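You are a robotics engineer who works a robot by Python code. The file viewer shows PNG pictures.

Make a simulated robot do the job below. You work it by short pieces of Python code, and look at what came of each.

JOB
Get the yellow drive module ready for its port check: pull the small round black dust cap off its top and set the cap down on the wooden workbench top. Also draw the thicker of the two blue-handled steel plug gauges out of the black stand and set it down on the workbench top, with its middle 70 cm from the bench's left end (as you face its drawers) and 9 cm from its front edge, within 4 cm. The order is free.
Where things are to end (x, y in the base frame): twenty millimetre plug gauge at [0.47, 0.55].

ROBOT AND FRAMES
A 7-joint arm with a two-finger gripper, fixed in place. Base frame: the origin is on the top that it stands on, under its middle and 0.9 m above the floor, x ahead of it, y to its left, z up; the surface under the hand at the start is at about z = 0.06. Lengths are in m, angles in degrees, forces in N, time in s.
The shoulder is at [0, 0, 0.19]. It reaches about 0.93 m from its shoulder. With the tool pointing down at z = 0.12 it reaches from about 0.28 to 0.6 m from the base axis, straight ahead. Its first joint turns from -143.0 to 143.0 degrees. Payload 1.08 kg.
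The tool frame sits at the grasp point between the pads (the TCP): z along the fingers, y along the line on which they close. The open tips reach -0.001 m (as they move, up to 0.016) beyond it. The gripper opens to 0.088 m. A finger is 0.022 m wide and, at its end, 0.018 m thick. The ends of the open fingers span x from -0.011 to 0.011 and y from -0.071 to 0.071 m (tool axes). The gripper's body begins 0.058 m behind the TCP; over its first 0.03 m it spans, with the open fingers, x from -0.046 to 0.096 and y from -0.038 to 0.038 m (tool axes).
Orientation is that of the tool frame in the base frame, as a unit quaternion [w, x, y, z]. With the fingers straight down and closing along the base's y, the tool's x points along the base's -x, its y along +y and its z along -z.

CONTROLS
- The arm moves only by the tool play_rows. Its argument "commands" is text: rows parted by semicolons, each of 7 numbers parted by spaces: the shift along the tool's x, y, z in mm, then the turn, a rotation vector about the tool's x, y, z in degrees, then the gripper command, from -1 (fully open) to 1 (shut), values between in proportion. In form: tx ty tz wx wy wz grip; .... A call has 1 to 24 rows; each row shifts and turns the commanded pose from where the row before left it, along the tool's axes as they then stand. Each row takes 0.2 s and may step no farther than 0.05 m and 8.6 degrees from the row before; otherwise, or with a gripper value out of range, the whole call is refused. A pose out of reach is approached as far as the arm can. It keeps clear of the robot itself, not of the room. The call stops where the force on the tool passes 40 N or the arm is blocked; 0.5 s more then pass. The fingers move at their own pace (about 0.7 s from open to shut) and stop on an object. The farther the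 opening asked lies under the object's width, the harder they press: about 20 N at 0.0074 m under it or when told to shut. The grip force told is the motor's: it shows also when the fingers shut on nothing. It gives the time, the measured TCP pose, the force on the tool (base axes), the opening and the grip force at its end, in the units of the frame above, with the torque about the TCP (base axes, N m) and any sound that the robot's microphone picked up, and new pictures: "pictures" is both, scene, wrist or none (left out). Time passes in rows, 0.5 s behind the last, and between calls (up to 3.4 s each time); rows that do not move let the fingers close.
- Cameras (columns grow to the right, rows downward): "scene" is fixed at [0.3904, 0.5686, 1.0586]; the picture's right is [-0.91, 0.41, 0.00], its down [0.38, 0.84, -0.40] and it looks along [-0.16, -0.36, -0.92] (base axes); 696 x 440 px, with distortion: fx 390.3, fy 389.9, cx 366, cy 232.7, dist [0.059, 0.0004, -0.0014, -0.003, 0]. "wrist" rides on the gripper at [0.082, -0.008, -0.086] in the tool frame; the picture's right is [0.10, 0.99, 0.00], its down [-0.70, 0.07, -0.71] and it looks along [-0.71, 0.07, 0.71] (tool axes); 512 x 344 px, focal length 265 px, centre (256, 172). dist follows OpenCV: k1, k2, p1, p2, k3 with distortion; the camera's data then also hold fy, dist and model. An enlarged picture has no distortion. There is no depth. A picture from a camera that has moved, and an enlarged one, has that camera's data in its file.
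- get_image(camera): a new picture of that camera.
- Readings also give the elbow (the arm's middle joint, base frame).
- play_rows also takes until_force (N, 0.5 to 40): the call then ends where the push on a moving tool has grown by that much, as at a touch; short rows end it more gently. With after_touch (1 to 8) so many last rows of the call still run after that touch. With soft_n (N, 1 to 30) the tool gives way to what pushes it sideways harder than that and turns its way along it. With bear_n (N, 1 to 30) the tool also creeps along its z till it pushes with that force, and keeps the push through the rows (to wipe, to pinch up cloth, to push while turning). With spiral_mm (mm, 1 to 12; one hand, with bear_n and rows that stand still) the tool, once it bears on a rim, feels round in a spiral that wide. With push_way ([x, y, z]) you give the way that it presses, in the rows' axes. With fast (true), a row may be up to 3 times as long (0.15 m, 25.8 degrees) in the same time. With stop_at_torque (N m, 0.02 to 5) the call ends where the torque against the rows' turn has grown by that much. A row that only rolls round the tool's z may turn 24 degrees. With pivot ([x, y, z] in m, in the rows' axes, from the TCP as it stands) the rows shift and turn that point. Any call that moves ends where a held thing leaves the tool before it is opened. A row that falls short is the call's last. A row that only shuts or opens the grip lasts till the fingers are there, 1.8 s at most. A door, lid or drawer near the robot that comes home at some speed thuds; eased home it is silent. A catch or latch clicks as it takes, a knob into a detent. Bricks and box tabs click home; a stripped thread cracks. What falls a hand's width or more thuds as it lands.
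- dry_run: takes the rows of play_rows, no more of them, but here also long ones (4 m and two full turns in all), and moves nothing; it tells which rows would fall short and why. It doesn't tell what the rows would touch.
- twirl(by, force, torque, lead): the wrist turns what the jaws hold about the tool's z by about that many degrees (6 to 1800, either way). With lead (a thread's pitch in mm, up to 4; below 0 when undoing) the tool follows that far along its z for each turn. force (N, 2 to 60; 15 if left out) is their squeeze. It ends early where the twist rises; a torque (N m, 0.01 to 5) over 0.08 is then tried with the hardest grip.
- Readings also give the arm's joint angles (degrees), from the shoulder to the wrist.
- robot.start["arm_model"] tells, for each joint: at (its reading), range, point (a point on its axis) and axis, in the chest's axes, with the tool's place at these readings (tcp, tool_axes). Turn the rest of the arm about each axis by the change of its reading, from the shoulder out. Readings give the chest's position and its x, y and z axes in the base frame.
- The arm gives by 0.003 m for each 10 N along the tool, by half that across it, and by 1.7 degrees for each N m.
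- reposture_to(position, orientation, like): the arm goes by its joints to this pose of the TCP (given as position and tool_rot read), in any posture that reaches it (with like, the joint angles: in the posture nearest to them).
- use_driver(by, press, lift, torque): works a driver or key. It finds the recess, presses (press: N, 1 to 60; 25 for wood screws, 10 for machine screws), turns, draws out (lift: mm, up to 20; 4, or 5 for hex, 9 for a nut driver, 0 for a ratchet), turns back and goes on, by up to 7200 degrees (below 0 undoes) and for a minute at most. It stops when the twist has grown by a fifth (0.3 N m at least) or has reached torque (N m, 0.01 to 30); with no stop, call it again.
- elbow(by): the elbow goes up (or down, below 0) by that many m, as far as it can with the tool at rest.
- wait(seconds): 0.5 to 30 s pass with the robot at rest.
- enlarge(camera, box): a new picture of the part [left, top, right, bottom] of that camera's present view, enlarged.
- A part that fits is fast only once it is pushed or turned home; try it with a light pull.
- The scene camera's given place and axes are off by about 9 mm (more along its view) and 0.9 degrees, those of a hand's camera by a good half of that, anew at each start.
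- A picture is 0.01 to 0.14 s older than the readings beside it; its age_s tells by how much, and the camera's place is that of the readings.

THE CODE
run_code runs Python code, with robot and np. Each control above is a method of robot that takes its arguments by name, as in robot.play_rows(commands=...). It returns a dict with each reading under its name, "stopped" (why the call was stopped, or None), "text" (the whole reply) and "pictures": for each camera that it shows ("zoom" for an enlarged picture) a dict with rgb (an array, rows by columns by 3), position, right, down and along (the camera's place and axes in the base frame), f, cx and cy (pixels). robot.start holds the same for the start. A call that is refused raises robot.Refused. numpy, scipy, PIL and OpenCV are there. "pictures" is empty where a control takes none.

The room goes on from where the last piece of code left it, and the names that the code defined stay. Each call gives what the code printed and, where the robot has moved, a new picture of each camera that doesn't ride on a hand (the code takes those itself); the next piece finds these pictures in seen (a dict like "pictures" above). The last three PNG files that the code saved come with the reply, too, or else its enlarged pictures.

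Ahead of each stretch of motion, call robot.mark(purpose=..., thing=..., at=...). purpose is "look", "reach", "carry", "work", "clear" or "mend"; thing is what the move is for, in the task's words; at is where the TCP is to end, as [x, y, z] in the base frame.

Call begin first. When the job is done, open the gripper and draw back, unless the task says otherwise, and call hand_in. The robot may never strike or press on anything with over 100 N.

Request:
begin()

```text
The code runs in /workdir/runs/start0.
clock: 0.0
position: [0.1312, 0.4266, 0.3739]
tool_rot: [0.0, -0.001, 1.0, 0.0]
contact_force: [0.2, -0.7, 0.0]
ft_torque: [0.0, 0.03, -0.02]
gripper_width: 0.0881
finger_force: 0.1
joint angles: [-72.6, 10.5, -0.2, 13.4, 0.3, 31.7, 72.7]
elbow: [0.0717, 0.2447, 0.6135]
chest position: [0.0002, -0.0011, 0.2739]
chest axes: [[1.0, 0.0004, 0.0], [-0.0004, 1.0, 0.0], [0.0, 0.0, 1.0]]
at 0 s; pictures: scene
```

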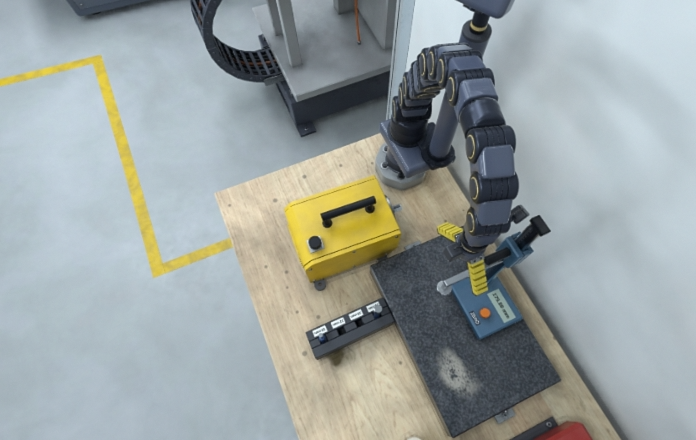

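```python
from PIL import Image
print(robot.start.keys())
print(robot.start['arm_model'])
print(robot.start['text'])
def save(p,name,s=1):
    im=Image.fromarray(np.asarray(p['rgb']).astype(np.uint8))
    if s!=1: im=im.resize((int(im.width*s),int(im.height*s)),Image.LANCZOS)
    im.save(name)
sc=robot.get_image(camera='scene')['pictures']['scene']
print({k:v for k,v in sc.items() if k!='rgb'})
save(sc,'scene.png',2)
z1=robot.enlarge(camera='scene',box=[290,280,410,370])['pictures']['zoom']
print({k:v for k,v in z1.items() if k!='rgb'}, z1['rgb'].shape)
save(z1,'z1.png')
w=robot.get_image(camera='wrist')['pictures']['wrist']
print({k:v for k,v in w.items() if k!='rgb'})
save(w,'w.png',2)
```

```text
dict_keys(['stopped', 'text', 'clock', 'position', 'tool_rot', 'contact_force', 'ft_torque', 'gripper_width', 'finger_force', 'joint angles', 'elbow', 'chest position', 'chest axes', 'pictures', 'arm_model'])
{'at': [-72.57, 10.49, -0.15, 13.4, 0.26, 31.65, 72.73], 'range': [[-141.0, 141.0], [-24.0, 37.0], [-36.0, 36.0], [-17.0, 37.0], [-164.0, 164.0], [-39.0, 39.0], [-172.0, 172.0]], 'point': [[0.0, 0.0, -0.085], [0.0091, 0.0289, 0.1075], [0.0265, 0.0848, 0.2031], [0.0763, 0.2471, 0.3378], [0.0929, 0.3004, 0.3426], [0.1323, 0.4273, 0.2742], [0.1323, 0.4273, 0.2142]], 'axis': [[0.0, 0.0, -1.0], [-2.8622, 0.8989, 0.0], [0.511, 1.6272, -1.0445], [-3.8195, 1.188, -0.0179], [0.2955, 0.9515, 0.086], [-2.865, 0.8899, 0.0001], [-0.0002, -0.0004, -1.0]], 'slides': [False, False, False, False, False, False, False], 'tcp': [0.1323, 0.4273, 0.0993], 'tool_axes': [[-1.0, -0.0003, 0.0002], [-0.0003, 1.0, -0.0004], [-0.0002, -0.0004, -1.0]]}
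clock: 0.0
position: [0.1312, 0.4266, 0.3739]
tool_rot: [0.0, -0.001, 1.0, 0.0]
contact_force: [0.2, -0.7, 0.0]
ft_torque: [0.0, 0.03, -0.02]
gripper_width: 0.0881
finger_force: 0.1
joint angles: [-72.6, 10.5, -0.2, 13.4, 0.3, 31.7, 72.7]
elbow: [0.0717, 0.2447, 0.6135]
chest position: [0.0002, -0.0011, 0.2739]
chest axes: [[1.0, 0.0004, 0.0], [-0.0004, 1.0, 0.0], [0.0, 0.0, 1.0]]
{'position': array([0.3904, 0.5686, 1.0586]), 'right': array([-0.9109,  0.4127,  0.    ]), 'down': array([ 0.3788,  0.8361, -0.3967]), 'along': array([-0.1637, -0.3613, -0.9179]), 'f': 390.3, 'cx': 366.0, 'cy': 232.7, 'fy': 389.9, 'dist': array([ 0.059 ,  0.0004, -0.0014, -0.003 ,  0.    ]), 'model': 'radial', 'age_s': 0.049}
{'position': array([0.3904, 0.5686, 1.0586]), 'right': array([-0.9109,  0.4127,  0.    ]), 'down': array([ 0.3788,  0.8361, -0.3967]), 'along': array([-0.1637, -0.3613, -0.9179]), 'f': 1921.2, 'cx': 425.7, 'cy': -232.3, 'age_s': 0.049} (441, 696, 3)
{'position': array([0.0513, 0.4197, 0.4604]), 'right': array([-0.1024,  0.9947,  0.    ]), 'down': array([0.7   , 0.0721, 0.7105]), 'along': array([ 0.7067,  0.0728, -0.7037]), 'f': 265.1, 'cx': 256.0, 'cy': 172.0, 'age_s': 0.038}
at 0 s; pictures: scene.png, z1.png, w.png
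```

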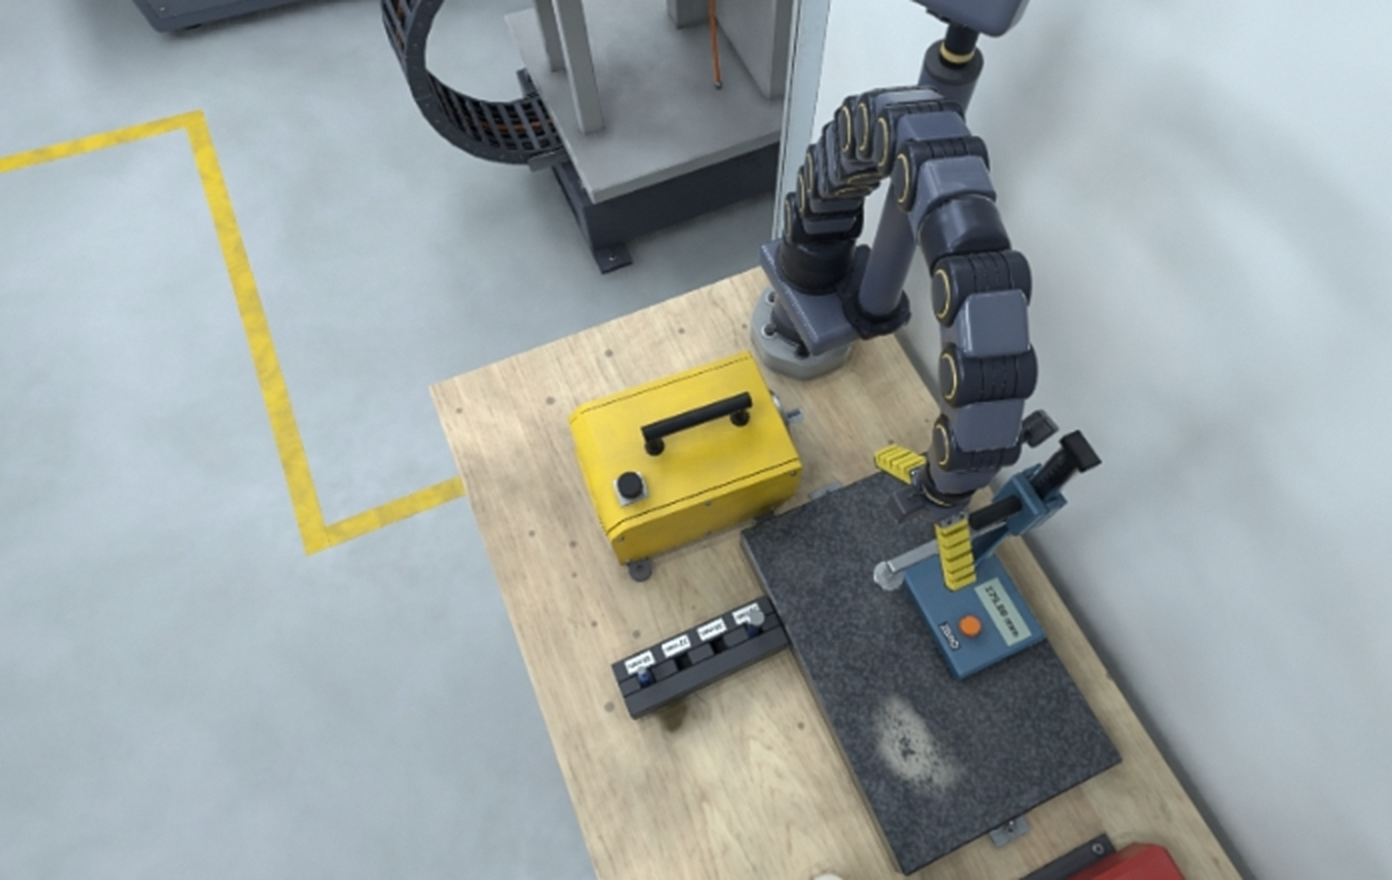

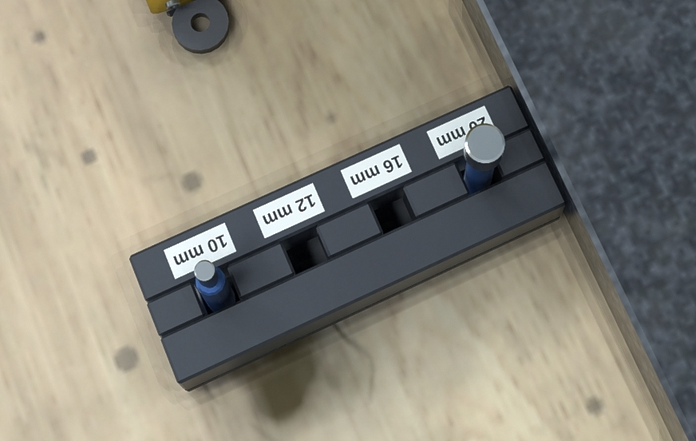

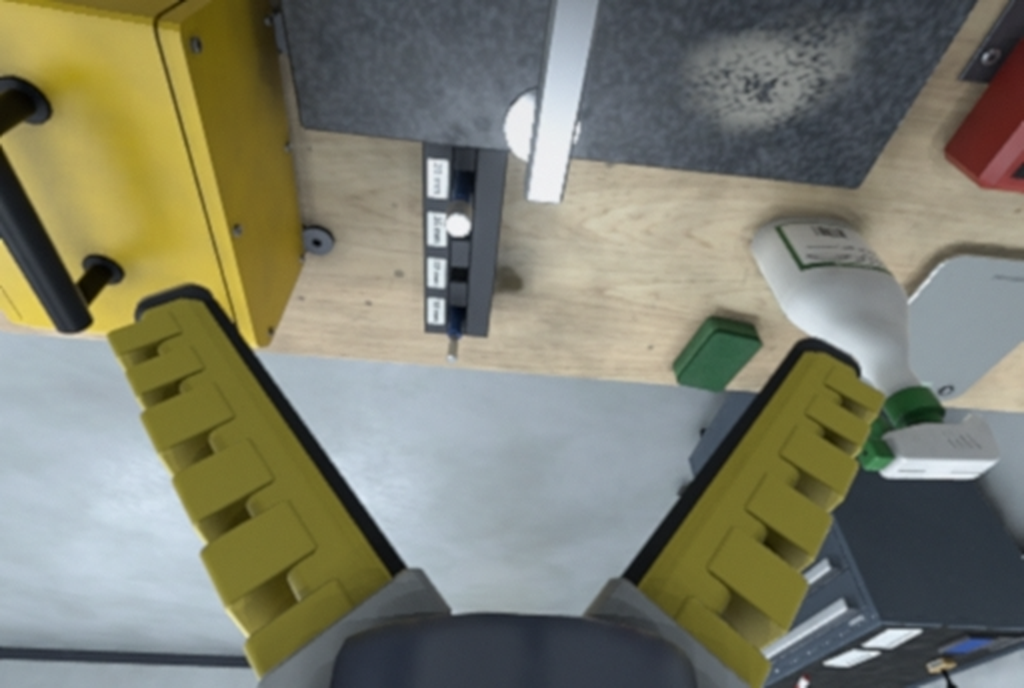

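```python
z2=robot.enlarge(camera='scene',box=[275,205,375,305])['pictures']['zoom']
save(z2,'z2.png',1.5)
z3=robot.enlarge(camera='scene',box=[330,280,420,340])['pictures']['zoom']
save(z3,'z3.png',1.5)
z4=robot.enlarge(camera='wrist',box=[170,50,310,190])['pictures']['zoom']
save(z4,'z4.png',2)
for z in (z2,z3,z4): print({k:v for k,v in z.items() if k!='rgb'}, z['rgb'].shape)
```

```text
{'position': array([0.3904, 0.5686, 1.0586]), 'right': array([-0.9109,  0.4127,  0.    ]), 'down': array([ 0.3788,  0.8361, -0.3967]), 'along': array([-0.1637, -0.3613, -0.9179]), 'f': 1719.8, 'cx': 527.3, 'cy': 121.9, 'age_s': 0.049} (441, 696, 3)
{'position': array([0.3904, 0.5686, 1.0586]), 'right': array([-0.9109,  0.4127,  0.    ]), 'down': array([ 0.3788,  0.8361, -0.3967]), 'along': array([-0.1637, -0.3613, -0.9179]), 'f': 2875.2, 'cx': 281.4, 'cy': -348.2, 'age_s': 0.049} (441, 696, 3)
{'position': array([0.0513, 0.4197, 0.4604]), 'right': array([-0.1024,  0.9947,  0.    ]), 'down': array([0.7   , 0.0721, 0.7105]), 'along': array([ 0.7067,  0.0728, -0.7037]), 'f': 651.4, 'cx': 295.3, 'cy': 299.8, 'age_s': 0.038} (344, 512, 3)
at 0 s; pictures: z2.png, z3.png, z4.png
```

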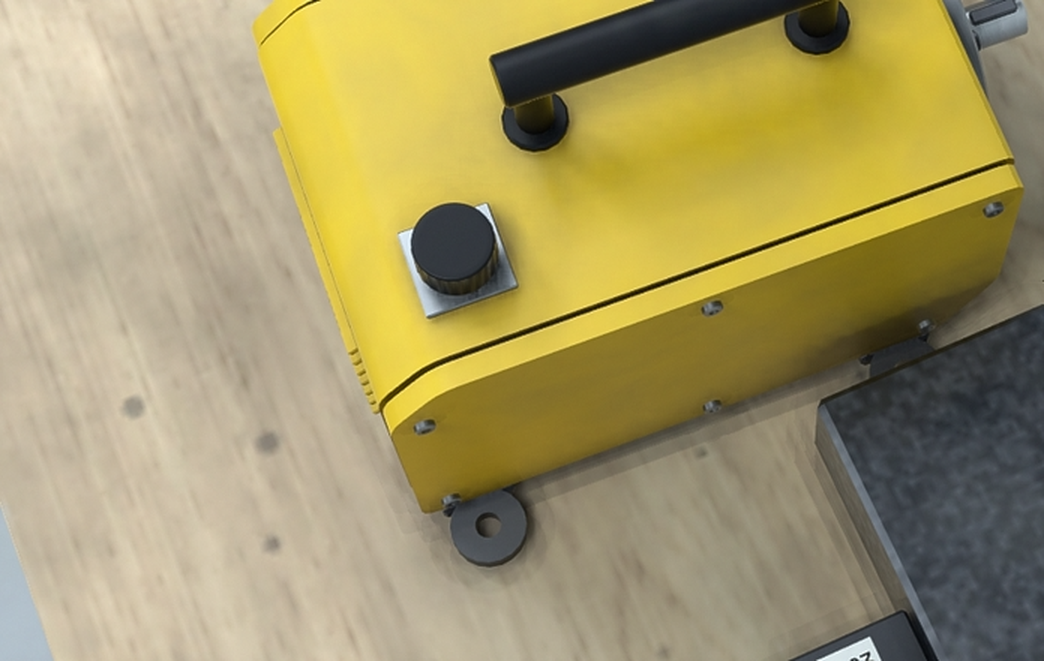

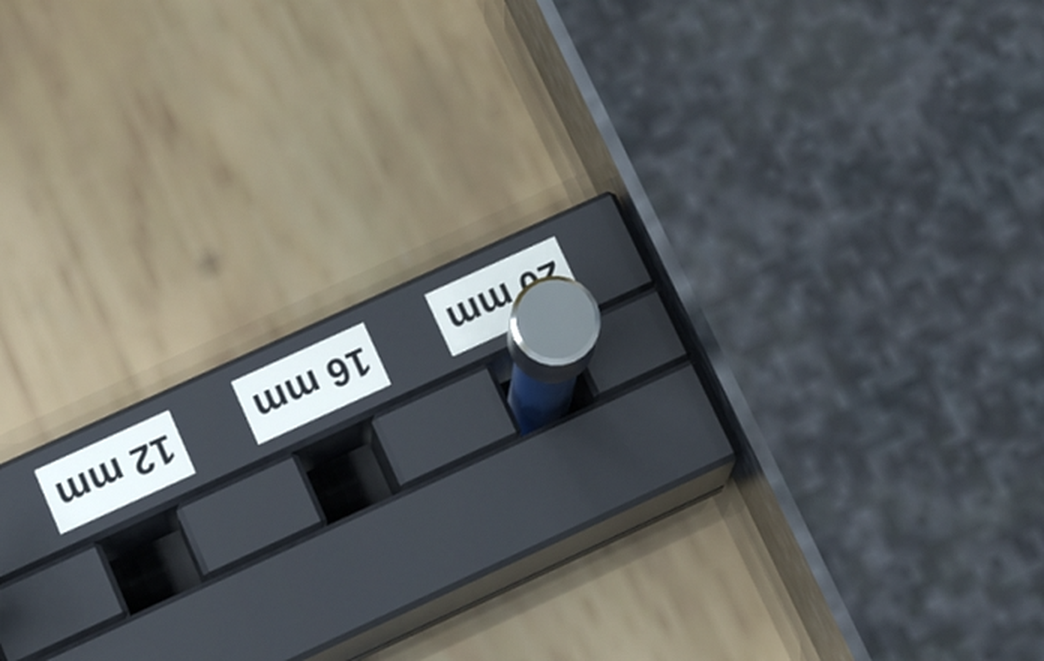

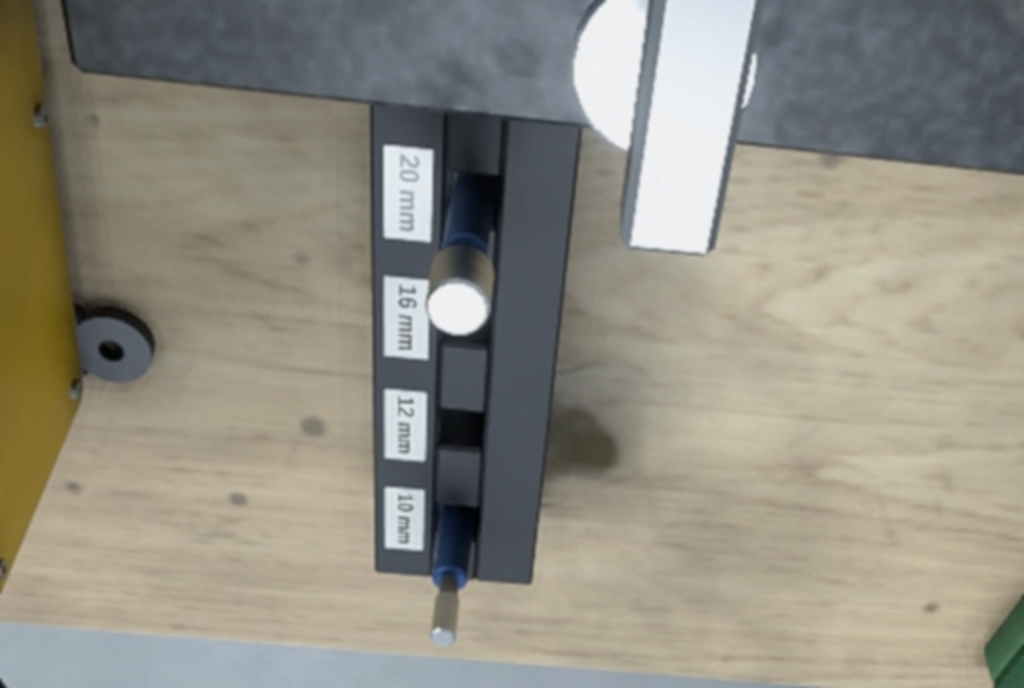

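```python
import cv2
from scipy.spatial.transform import Rotation as Rot
def ray(p,u,v,s=1):
    u=(u+0.5)/s-0.5 if s!=1 else u; v=(v+0.5)/s-0.5 if s!=1 else v
    f=p['f']; fy=p.get('fy',f)
    if 'dist' in p and p['dist'] is not None:
        K=np.array([[f,0,p['cx']],[0,fy,p['cy']],[0,0,1.]])
        x,y=cv2.undistortPoints(np.array([[[u,v]]],float),K,np.array(p['dist'],float))[0,0]
    else:
        x=(u-p['cx'])/f; y=(v-p['cy'])/fy
    d=np.array(p['along'])+x*np.array(p['right'])+y*np.array(p['down'])
    return np.array(p['position'],float), d/np.linalg.norm(d)
def onz(r,z):
    o,d=r; return o+d*(z-o[2])/d[2]
def tri(*rs):
    A=np.zeros((3,3));b=np.zeros(3)
    for o,d in rs:
        M=np.eye(3)-np.outer(d,d);A+=M;b+=M@o
    X=np.linalg.solve(A,b)
    return X,[round(float(np.linalg.norm(np.cross(X-o,d))),4) for o,d in rs]
def proj(p,X):
    d=np.array(X)-p['position']; x=d@p['right']/(d@p['along']); y=d@p['down']/(d@p['along'])
    if 'dist' in p:
        k1,k2,p1,p2,k3=p['dist']; r2=x*x+y*y; a=1+k1*r2+k2*r2*r2+k3*r2**3
        x,y=x*a+2*p1*x*y+p2*(r2+2*x*x), y*a+p1*(r2+2*y*y)+2*p2*x*y
    return np.array([p['cx']+p['f']*x,p['cy']+p.get('fy',p['f'])*y])
np.set_printoptions(precision=4,suppress=True)
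print('g20 top',tri(ray(z3,554,321,1.5),ray(z4,458,306,2)))
print('g10 top',tri(ray(z1,204,270),ray(z4,443,635,2)))
print('washer',tri(ray(z2,489,524,1.5),ray(z4,112,350,2)))
print('stand corner label side',tri(ray(z1,131,256),ray(z4,377,571,2)))
print('stand corner other',tri(ray(z1,178,381),ray(z4,532,581,2)))
print('knot',tri(ray(z1,192,181),ray(z4,313,427,2)))
print('knot2',tri(ray(z1,88,157),ray(z4,238,498,2)))
print('granite corner',tri(ray(z2,822,403,1.5),ray(z4,80,68,2)))
print('screw',tri(ray(z2,712,307,1.5),ray(w,237,230,2)))
print('screw',tri(ray(z2,993,208,1.5),ray(w,195,45,2)))
print('screw',tri(ray(z2,424,427,1.5),ray(w,271,331,2)))
print('handle foot',tri(ray(z2,535,121,1.5),ray(w,101,272,2)))
print('handle end',tri(ray(z2,500,80,1.5),ray(w,72,325,2)))
for uv in [(431,386),(598,878),(757,268)]:
    print(uv,onz(ray(sc,*uv,2),0))
for uv in [(0,332),(680,387),(1020,412)]:
    print(uv,onz(ray(w,*uv,2),0))
```

```text
g20 top (array([0.278, 0.397, 0.112]), [0.0046, 0.0046])
g10 top (array([0.4274, 0.3963, 0.1123]), [0.004, 0.004])
washer (array([0.3832, 0.2482, 0.0041]), [0.0045, 0.0045])
stand corner label side (array([0.4619, 0.3619, 0.0443]), [0.0044, 0.0044])
stand corner other (array([0.4619, 0.4303, 0.0439]), [0.0051, 0.0051])
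knot (array([ 0.4203,  0.3286, -0.0016]), [0.0047, 0.0047])
knot2 (array([ 0.4682,  0.2914, -0.0044]), [0.0042, 0.0042])
granite corner (array([0.2406, 0.2723, 0.0528]), [0.0048, 0.0048])
screw (array([0.2764, 0.2461, 0.1436]), [0.0034, 0.0034])
screw (array([0.1601, 0.2509, 0.1365]), [0.0033, 0.0033])
screw (array([0.3926, 0.2391, 0.126 ]), [0.0032, 0.0032])
handle foot (array([0.3096, 0.1526, 0.1608]), [0.0015, 0.0015])
handle end (array([0.3193, 0.153 , 0.2052]), [0.0018, 0.0018])
(431, 386) [ 0.5657 -0.1588  0.    ]
(598, 878) [0.5663 0.5722 0.    ]
(757, 268) [ 0.0175 -0.1558  0.    ]
(0, 332) [ 0.5556 -0.1493  0.    ]
(680, 387) [0.5713 0.6993 0.    ]
(1020, 412) [0.5752 1.1961 0.    ]
at 0 s; pictures: none, as the robot has not moved
```

```python
z5=robot.enlarge(camera='scene',box=[420,195,570,345])['pictures']['zoom']
save(z5,'z5.png',2)
z6=robot.enlarge(camera='wrist',box=[300,60,512,260])['pictures']['zoom']
save(z6,'z6.png',2)
z7=robot.enlarge(camera='scene',box=[360,115,460,215])['pictures']['zoom']
save(z7,'z7.png',2)
print('bottle base',onz(ray(w,800,250,2),0),'sponge',onz(ray(w,720,340,2),0),onz(ray(w,675,370,2),0.02),onz(ray(w,712,318,2),0.0))
```

```text
bottle base [0.3432 0.752  0.    ] sponge [0.4799 0.7191 0.    ] [0.5177 0.6704 0.02  ] [ 0.4457  0.6959 -0.    ]
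at 0 s; pictures: z5.png, z6.png, z7.png
```

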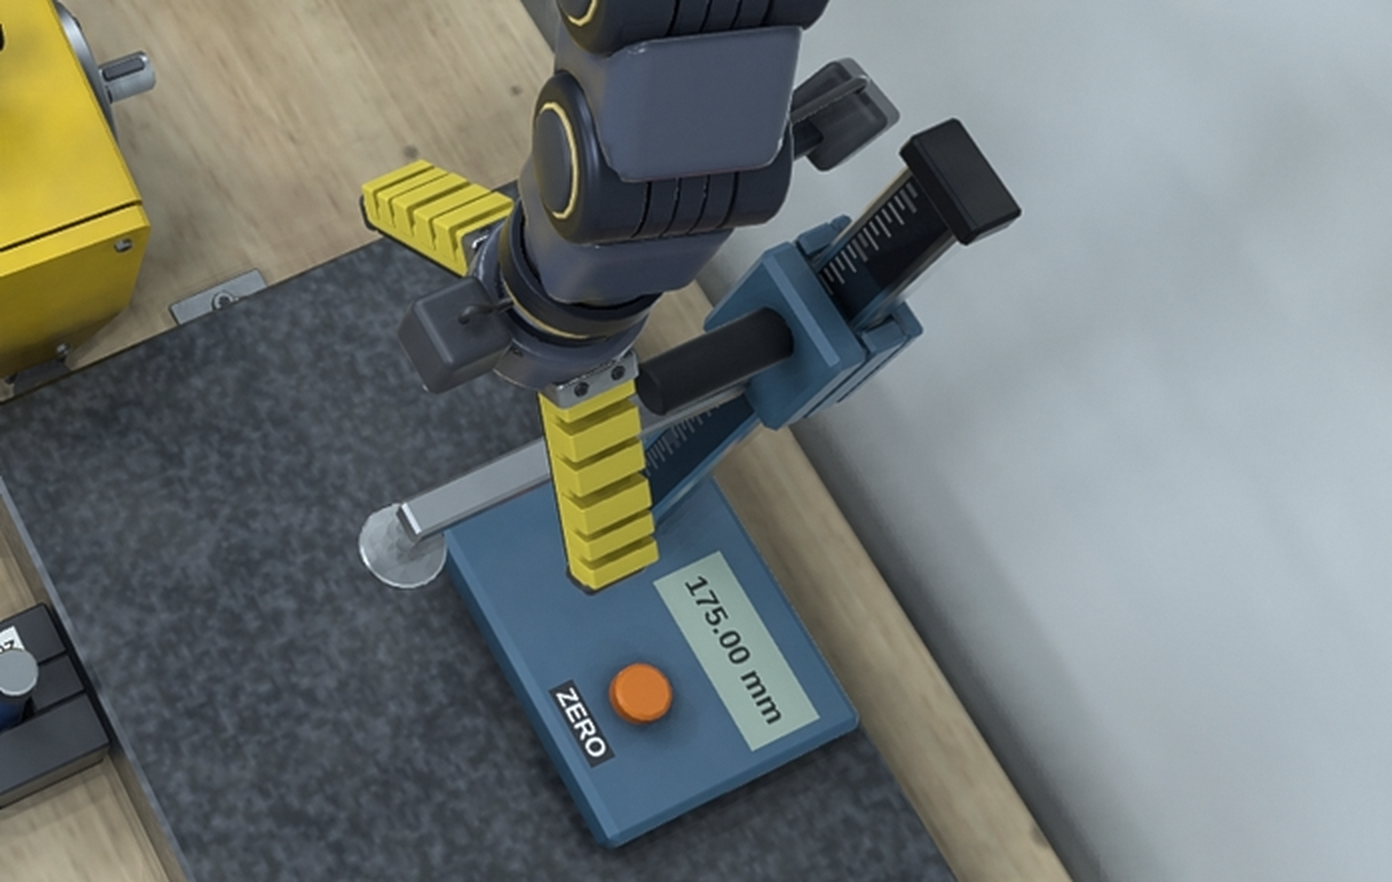

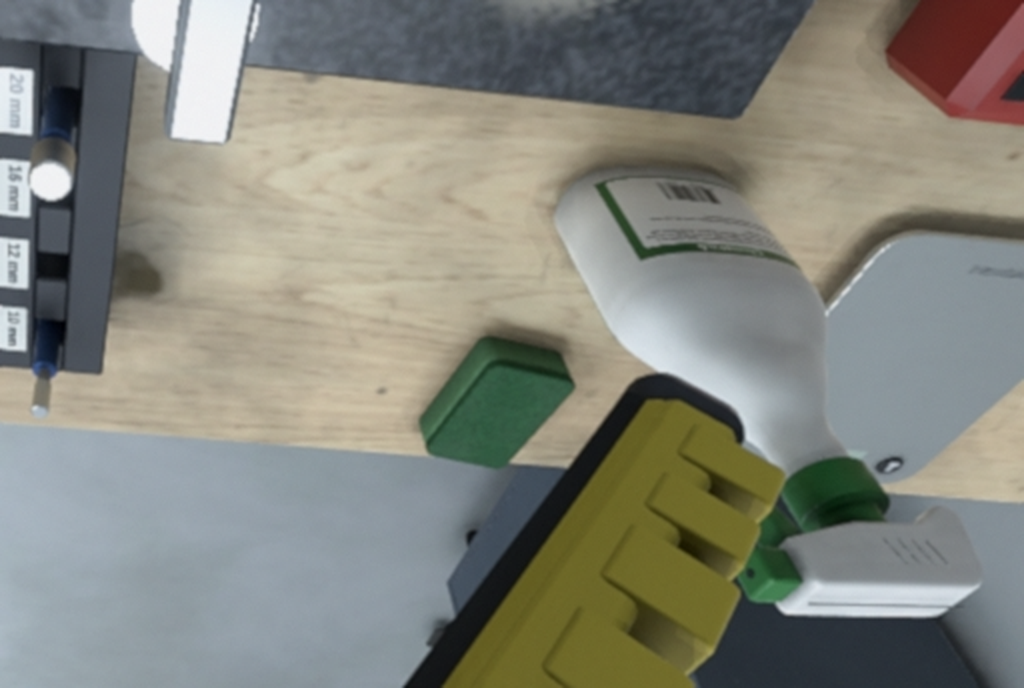

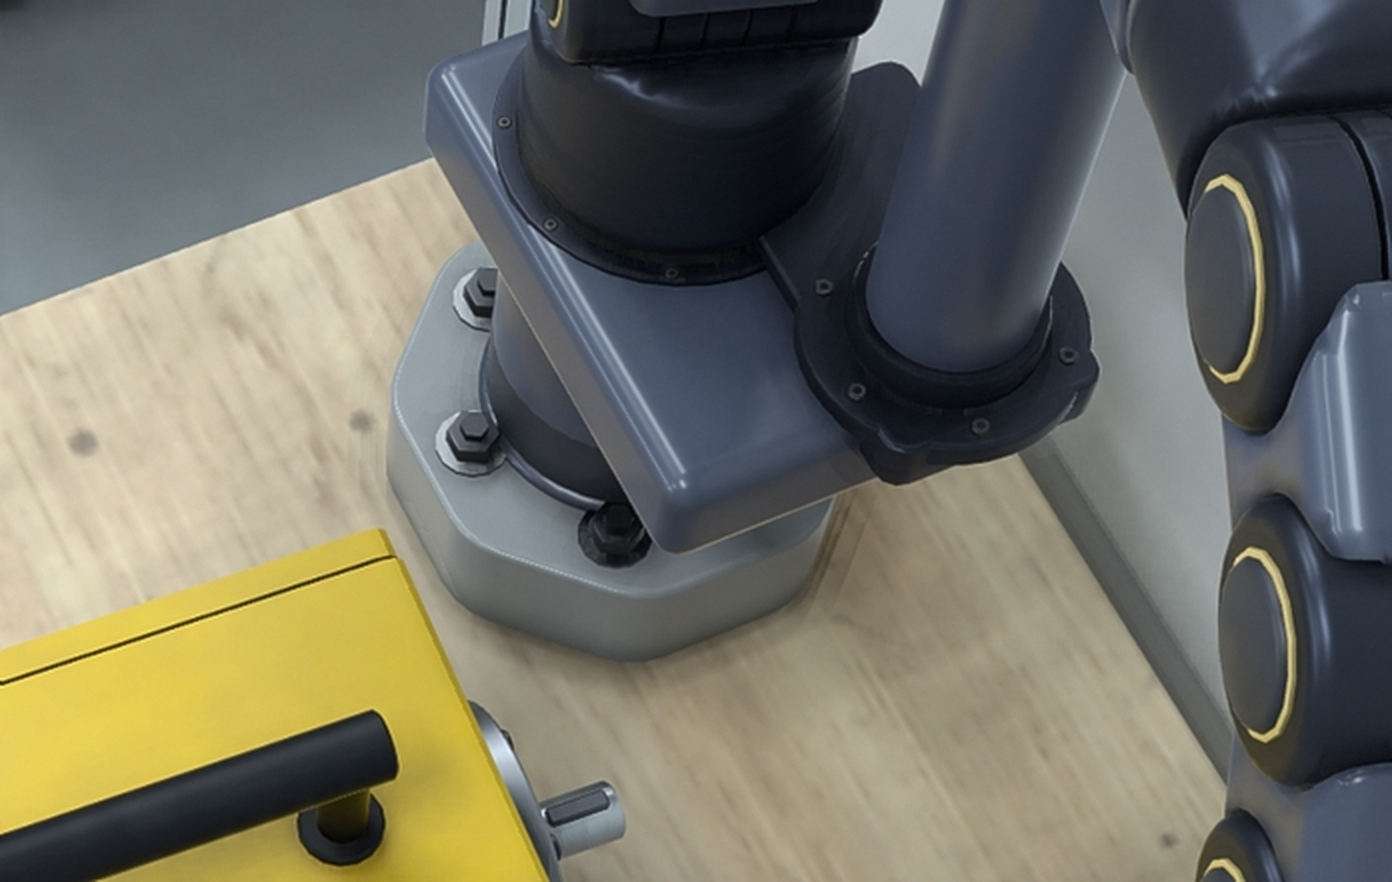

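```python
print('hg arm tip',tri(ray(z5,410,518,2),ray(z4,668,248,2)))
print('hg disc',tri(ray(z5,402,546,2),ray(z4,664,72,2)))
for zz in (0.35,0.4,0.42): print('col top',onz(ray(z5,962,180,2),zz))
for zz in (0.28,0.3,0.32): print('knob',onz(ray(z5,650,385,2),zz))
for zz in (0.17,0.18,0.19): print('cap',onz(ray(z2,454,241,1.5),zz))
def q2R(q): return Rot.from_quat([q[1],q[2],q[3],q[0]]).as_matrix()
def R2q(R):
    q=Rot.from_matrix(R).as_quat(); return [q[3],q[0],q[1],q[2]]
R0=np.array([[-1,0,0],[0,1,0],[0,0,-1.]])
def Rz(a): return Rot.from_euler('z',a,degrees=True).as_matrix()
def Ry(a): return Rot.from_euler('y',a,degrees=True).as_matrix()
def orient(yaw,lean=0):
    # fingers lean toward azimuth yaw by lean; camera on the side opposite to yaw
    return Rz(yaw)@Ry(-lean)@R0
print(orient(0,30))
def step(p0,Ra,p1,Rb,g):
    t=Ra.T@(np.array(p1)-np.array(p0))*1000
    wv=Rot.from_matrix(Ra.T@Rb).as_rotvec(degrees=True)
    return ' '.join('%.3f'%v for v in [*t,*wv,g])
cur=robot.start
def dry(poses,g=-1):
    p=np.array(cur['position']);R=q2R(cur['tool_rot']);rows=[]
    for p1,R1 in poses:
        rows.append(step(p,R,p1,R1,g));p,R=np.array(p1),R1
    r=robot.dry_run(commands='; '.join(rows)); return r
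r=dry([([0.36,0.21,0.28],orient(0)),([0.36,0.21,0.17],orient(0)),([0.36,0.21,0.23],orient(0)),([0.48,0.27,0.2],orient(0)),([0.48,0.27,0.015],orient(0))])
print(r)
for lean in (0,15,25,35,45):
    r=dry([([0.278,0.397,0.3],orient(50,lean)),([0.278,0.397,0.095],orient(50,lean)),([0.278,0.397,0.17],orient(50,lean)),([0.47,0.55,0.16],orient(50,lean)),([0.47,0.55,0.09],orient(50,lean))])
    print(lean,r['text'])
```

```text
hg arm tip (array([0.1509, 0.4374, 0.2885]), [0.004, 0.004])
hg disc (array([0.1444, 0.4376, 0.2428]), [0.0042, 0.0042])
col top [-0.0564  0.4178  0.35  ]
col top [-0.0249  0.4285  0.4   ]
col top [-0.0123  0.4327  0.42  ]
knob [0.0474 0.4244 0.28  ]
knob [0.0562 0.4281 0.3   ]
knob [0.065  0.4318 0.32  ]
cap [0.3558 0.1885 0.17  ]
cap [0.3561 0.1927 0.18  ]
cap [0.3565 0.197  0.19  ]
[[-0.866  0.     0.5  ]
 [ 0.     1.     0.   ]
 [-0.5    0.    -0.866]]
{'stopped': None, 'text': 'every row is in reach', 'every row is in reach': '', 'pictures': {}}
0 would fall short: row 4, 5 (row 4: the arm can't take that pose from this posture; short by 0.125 m and 0.0 degrees; no clear posture reaches the last pose from here)
15 would fall short: row 4, 5 (row 4: the arm can't take that pose from this posture; short by 0.068 m and 0.0 degrees; no clear posture reaches the last pose from here; it does with the tool turned by [23.0, -19.0, 0.0] degrees about the base axes)
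25 would fall short: row 4, 5 (row 4: the arm can't take that pose from this posture; short by 0.031 m and 0.0 degrees; no clear posture reaches the last pose from here; it does with the tool turned by [11.0, -10.0, 0.0] degrees about the base axes)
35 every row is in reach
45 every row is in reach
at 0 s; pictures: scene
```

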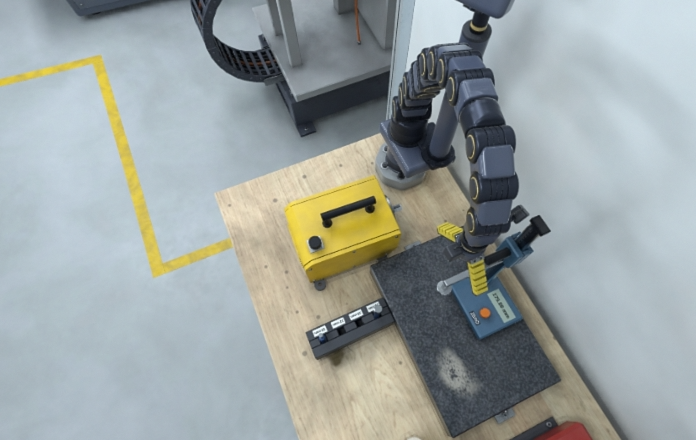

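```python
def mosaic(cam,box,S=4):
    base=robot.get_image(camera=cam)['pictures'][cam]
    H,W=base['rgb'].shape[:2]
    l,t,r,b=box
    tw,th=W/S,H/S
    f=base['f']*S; cx=(base['cx']-l)*S; cy=(base['cy']-t)*S
    ow,oh=int((r-l)*S),int((b-t)*S)
    acc=np.zeros((oh,ow,3));wt=np.zeros((oh,ow))
    nx=int(np.ceil((r-l-tw)/(tw*0.85)))+1; ny=int(np.ceil((b-t-th)/(th*0.85)))+1
    for x0 in np.linspace(l,r-tw,max(nx,1)):
        for y0 in np.linspace(t,b-th,max(ny,1)):
            z=robot.enlarge(camera=cam,box=[int(x0),int(y0),int(x0+tw),int(y0+th)])['pictures']['zoom']
            k=f/z['f']; M=np.array([[k,0,cx-k*z['cx']],[0,k,cy-k*z['cy']]])
            h_,w_=z['rgb'].shape[:2]
            m=np.minimum.outer(np.minimum(np.arange(h_),np.arange(h_)[::-1]),np.minimum(np.arange(w_),np.arange(w_)[::-1])).astype(np.float32).clip(0,30)
            mm=cv2.warpAffine(m,M,(ow,oh))
            acc+=cv2.warpAffine(z['rgb'].astype(np.float32),M,(ow,oh),flags=cv2.INTER_CUBIC,borderMode=cv2.BORDER_REPLICATE)*mm[...,None]; wt+=mm
    rgb=(acc/np.maximum(wt,1e-6)[...,None]).clip(0,255).astype(np.uint8)
    return dict(rgb=rgb,position=base['position'],right=base['right'],down=base['down'],along=base['along'],f=f,cx=cx,cy=cy)
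W0=mosaic('wrist',[0,0,512,344],4)
S0=mosaic('scene',[200,130,580,440],5)
save(W0,'W0.png');save(S0,'S0.png')
print(W0['rgb'].shape,S0['rgb'].shape)
```

```text
(1376, 2048, 3) (1550, 1900, 3)
at 0 s; pictures: S0.png
```

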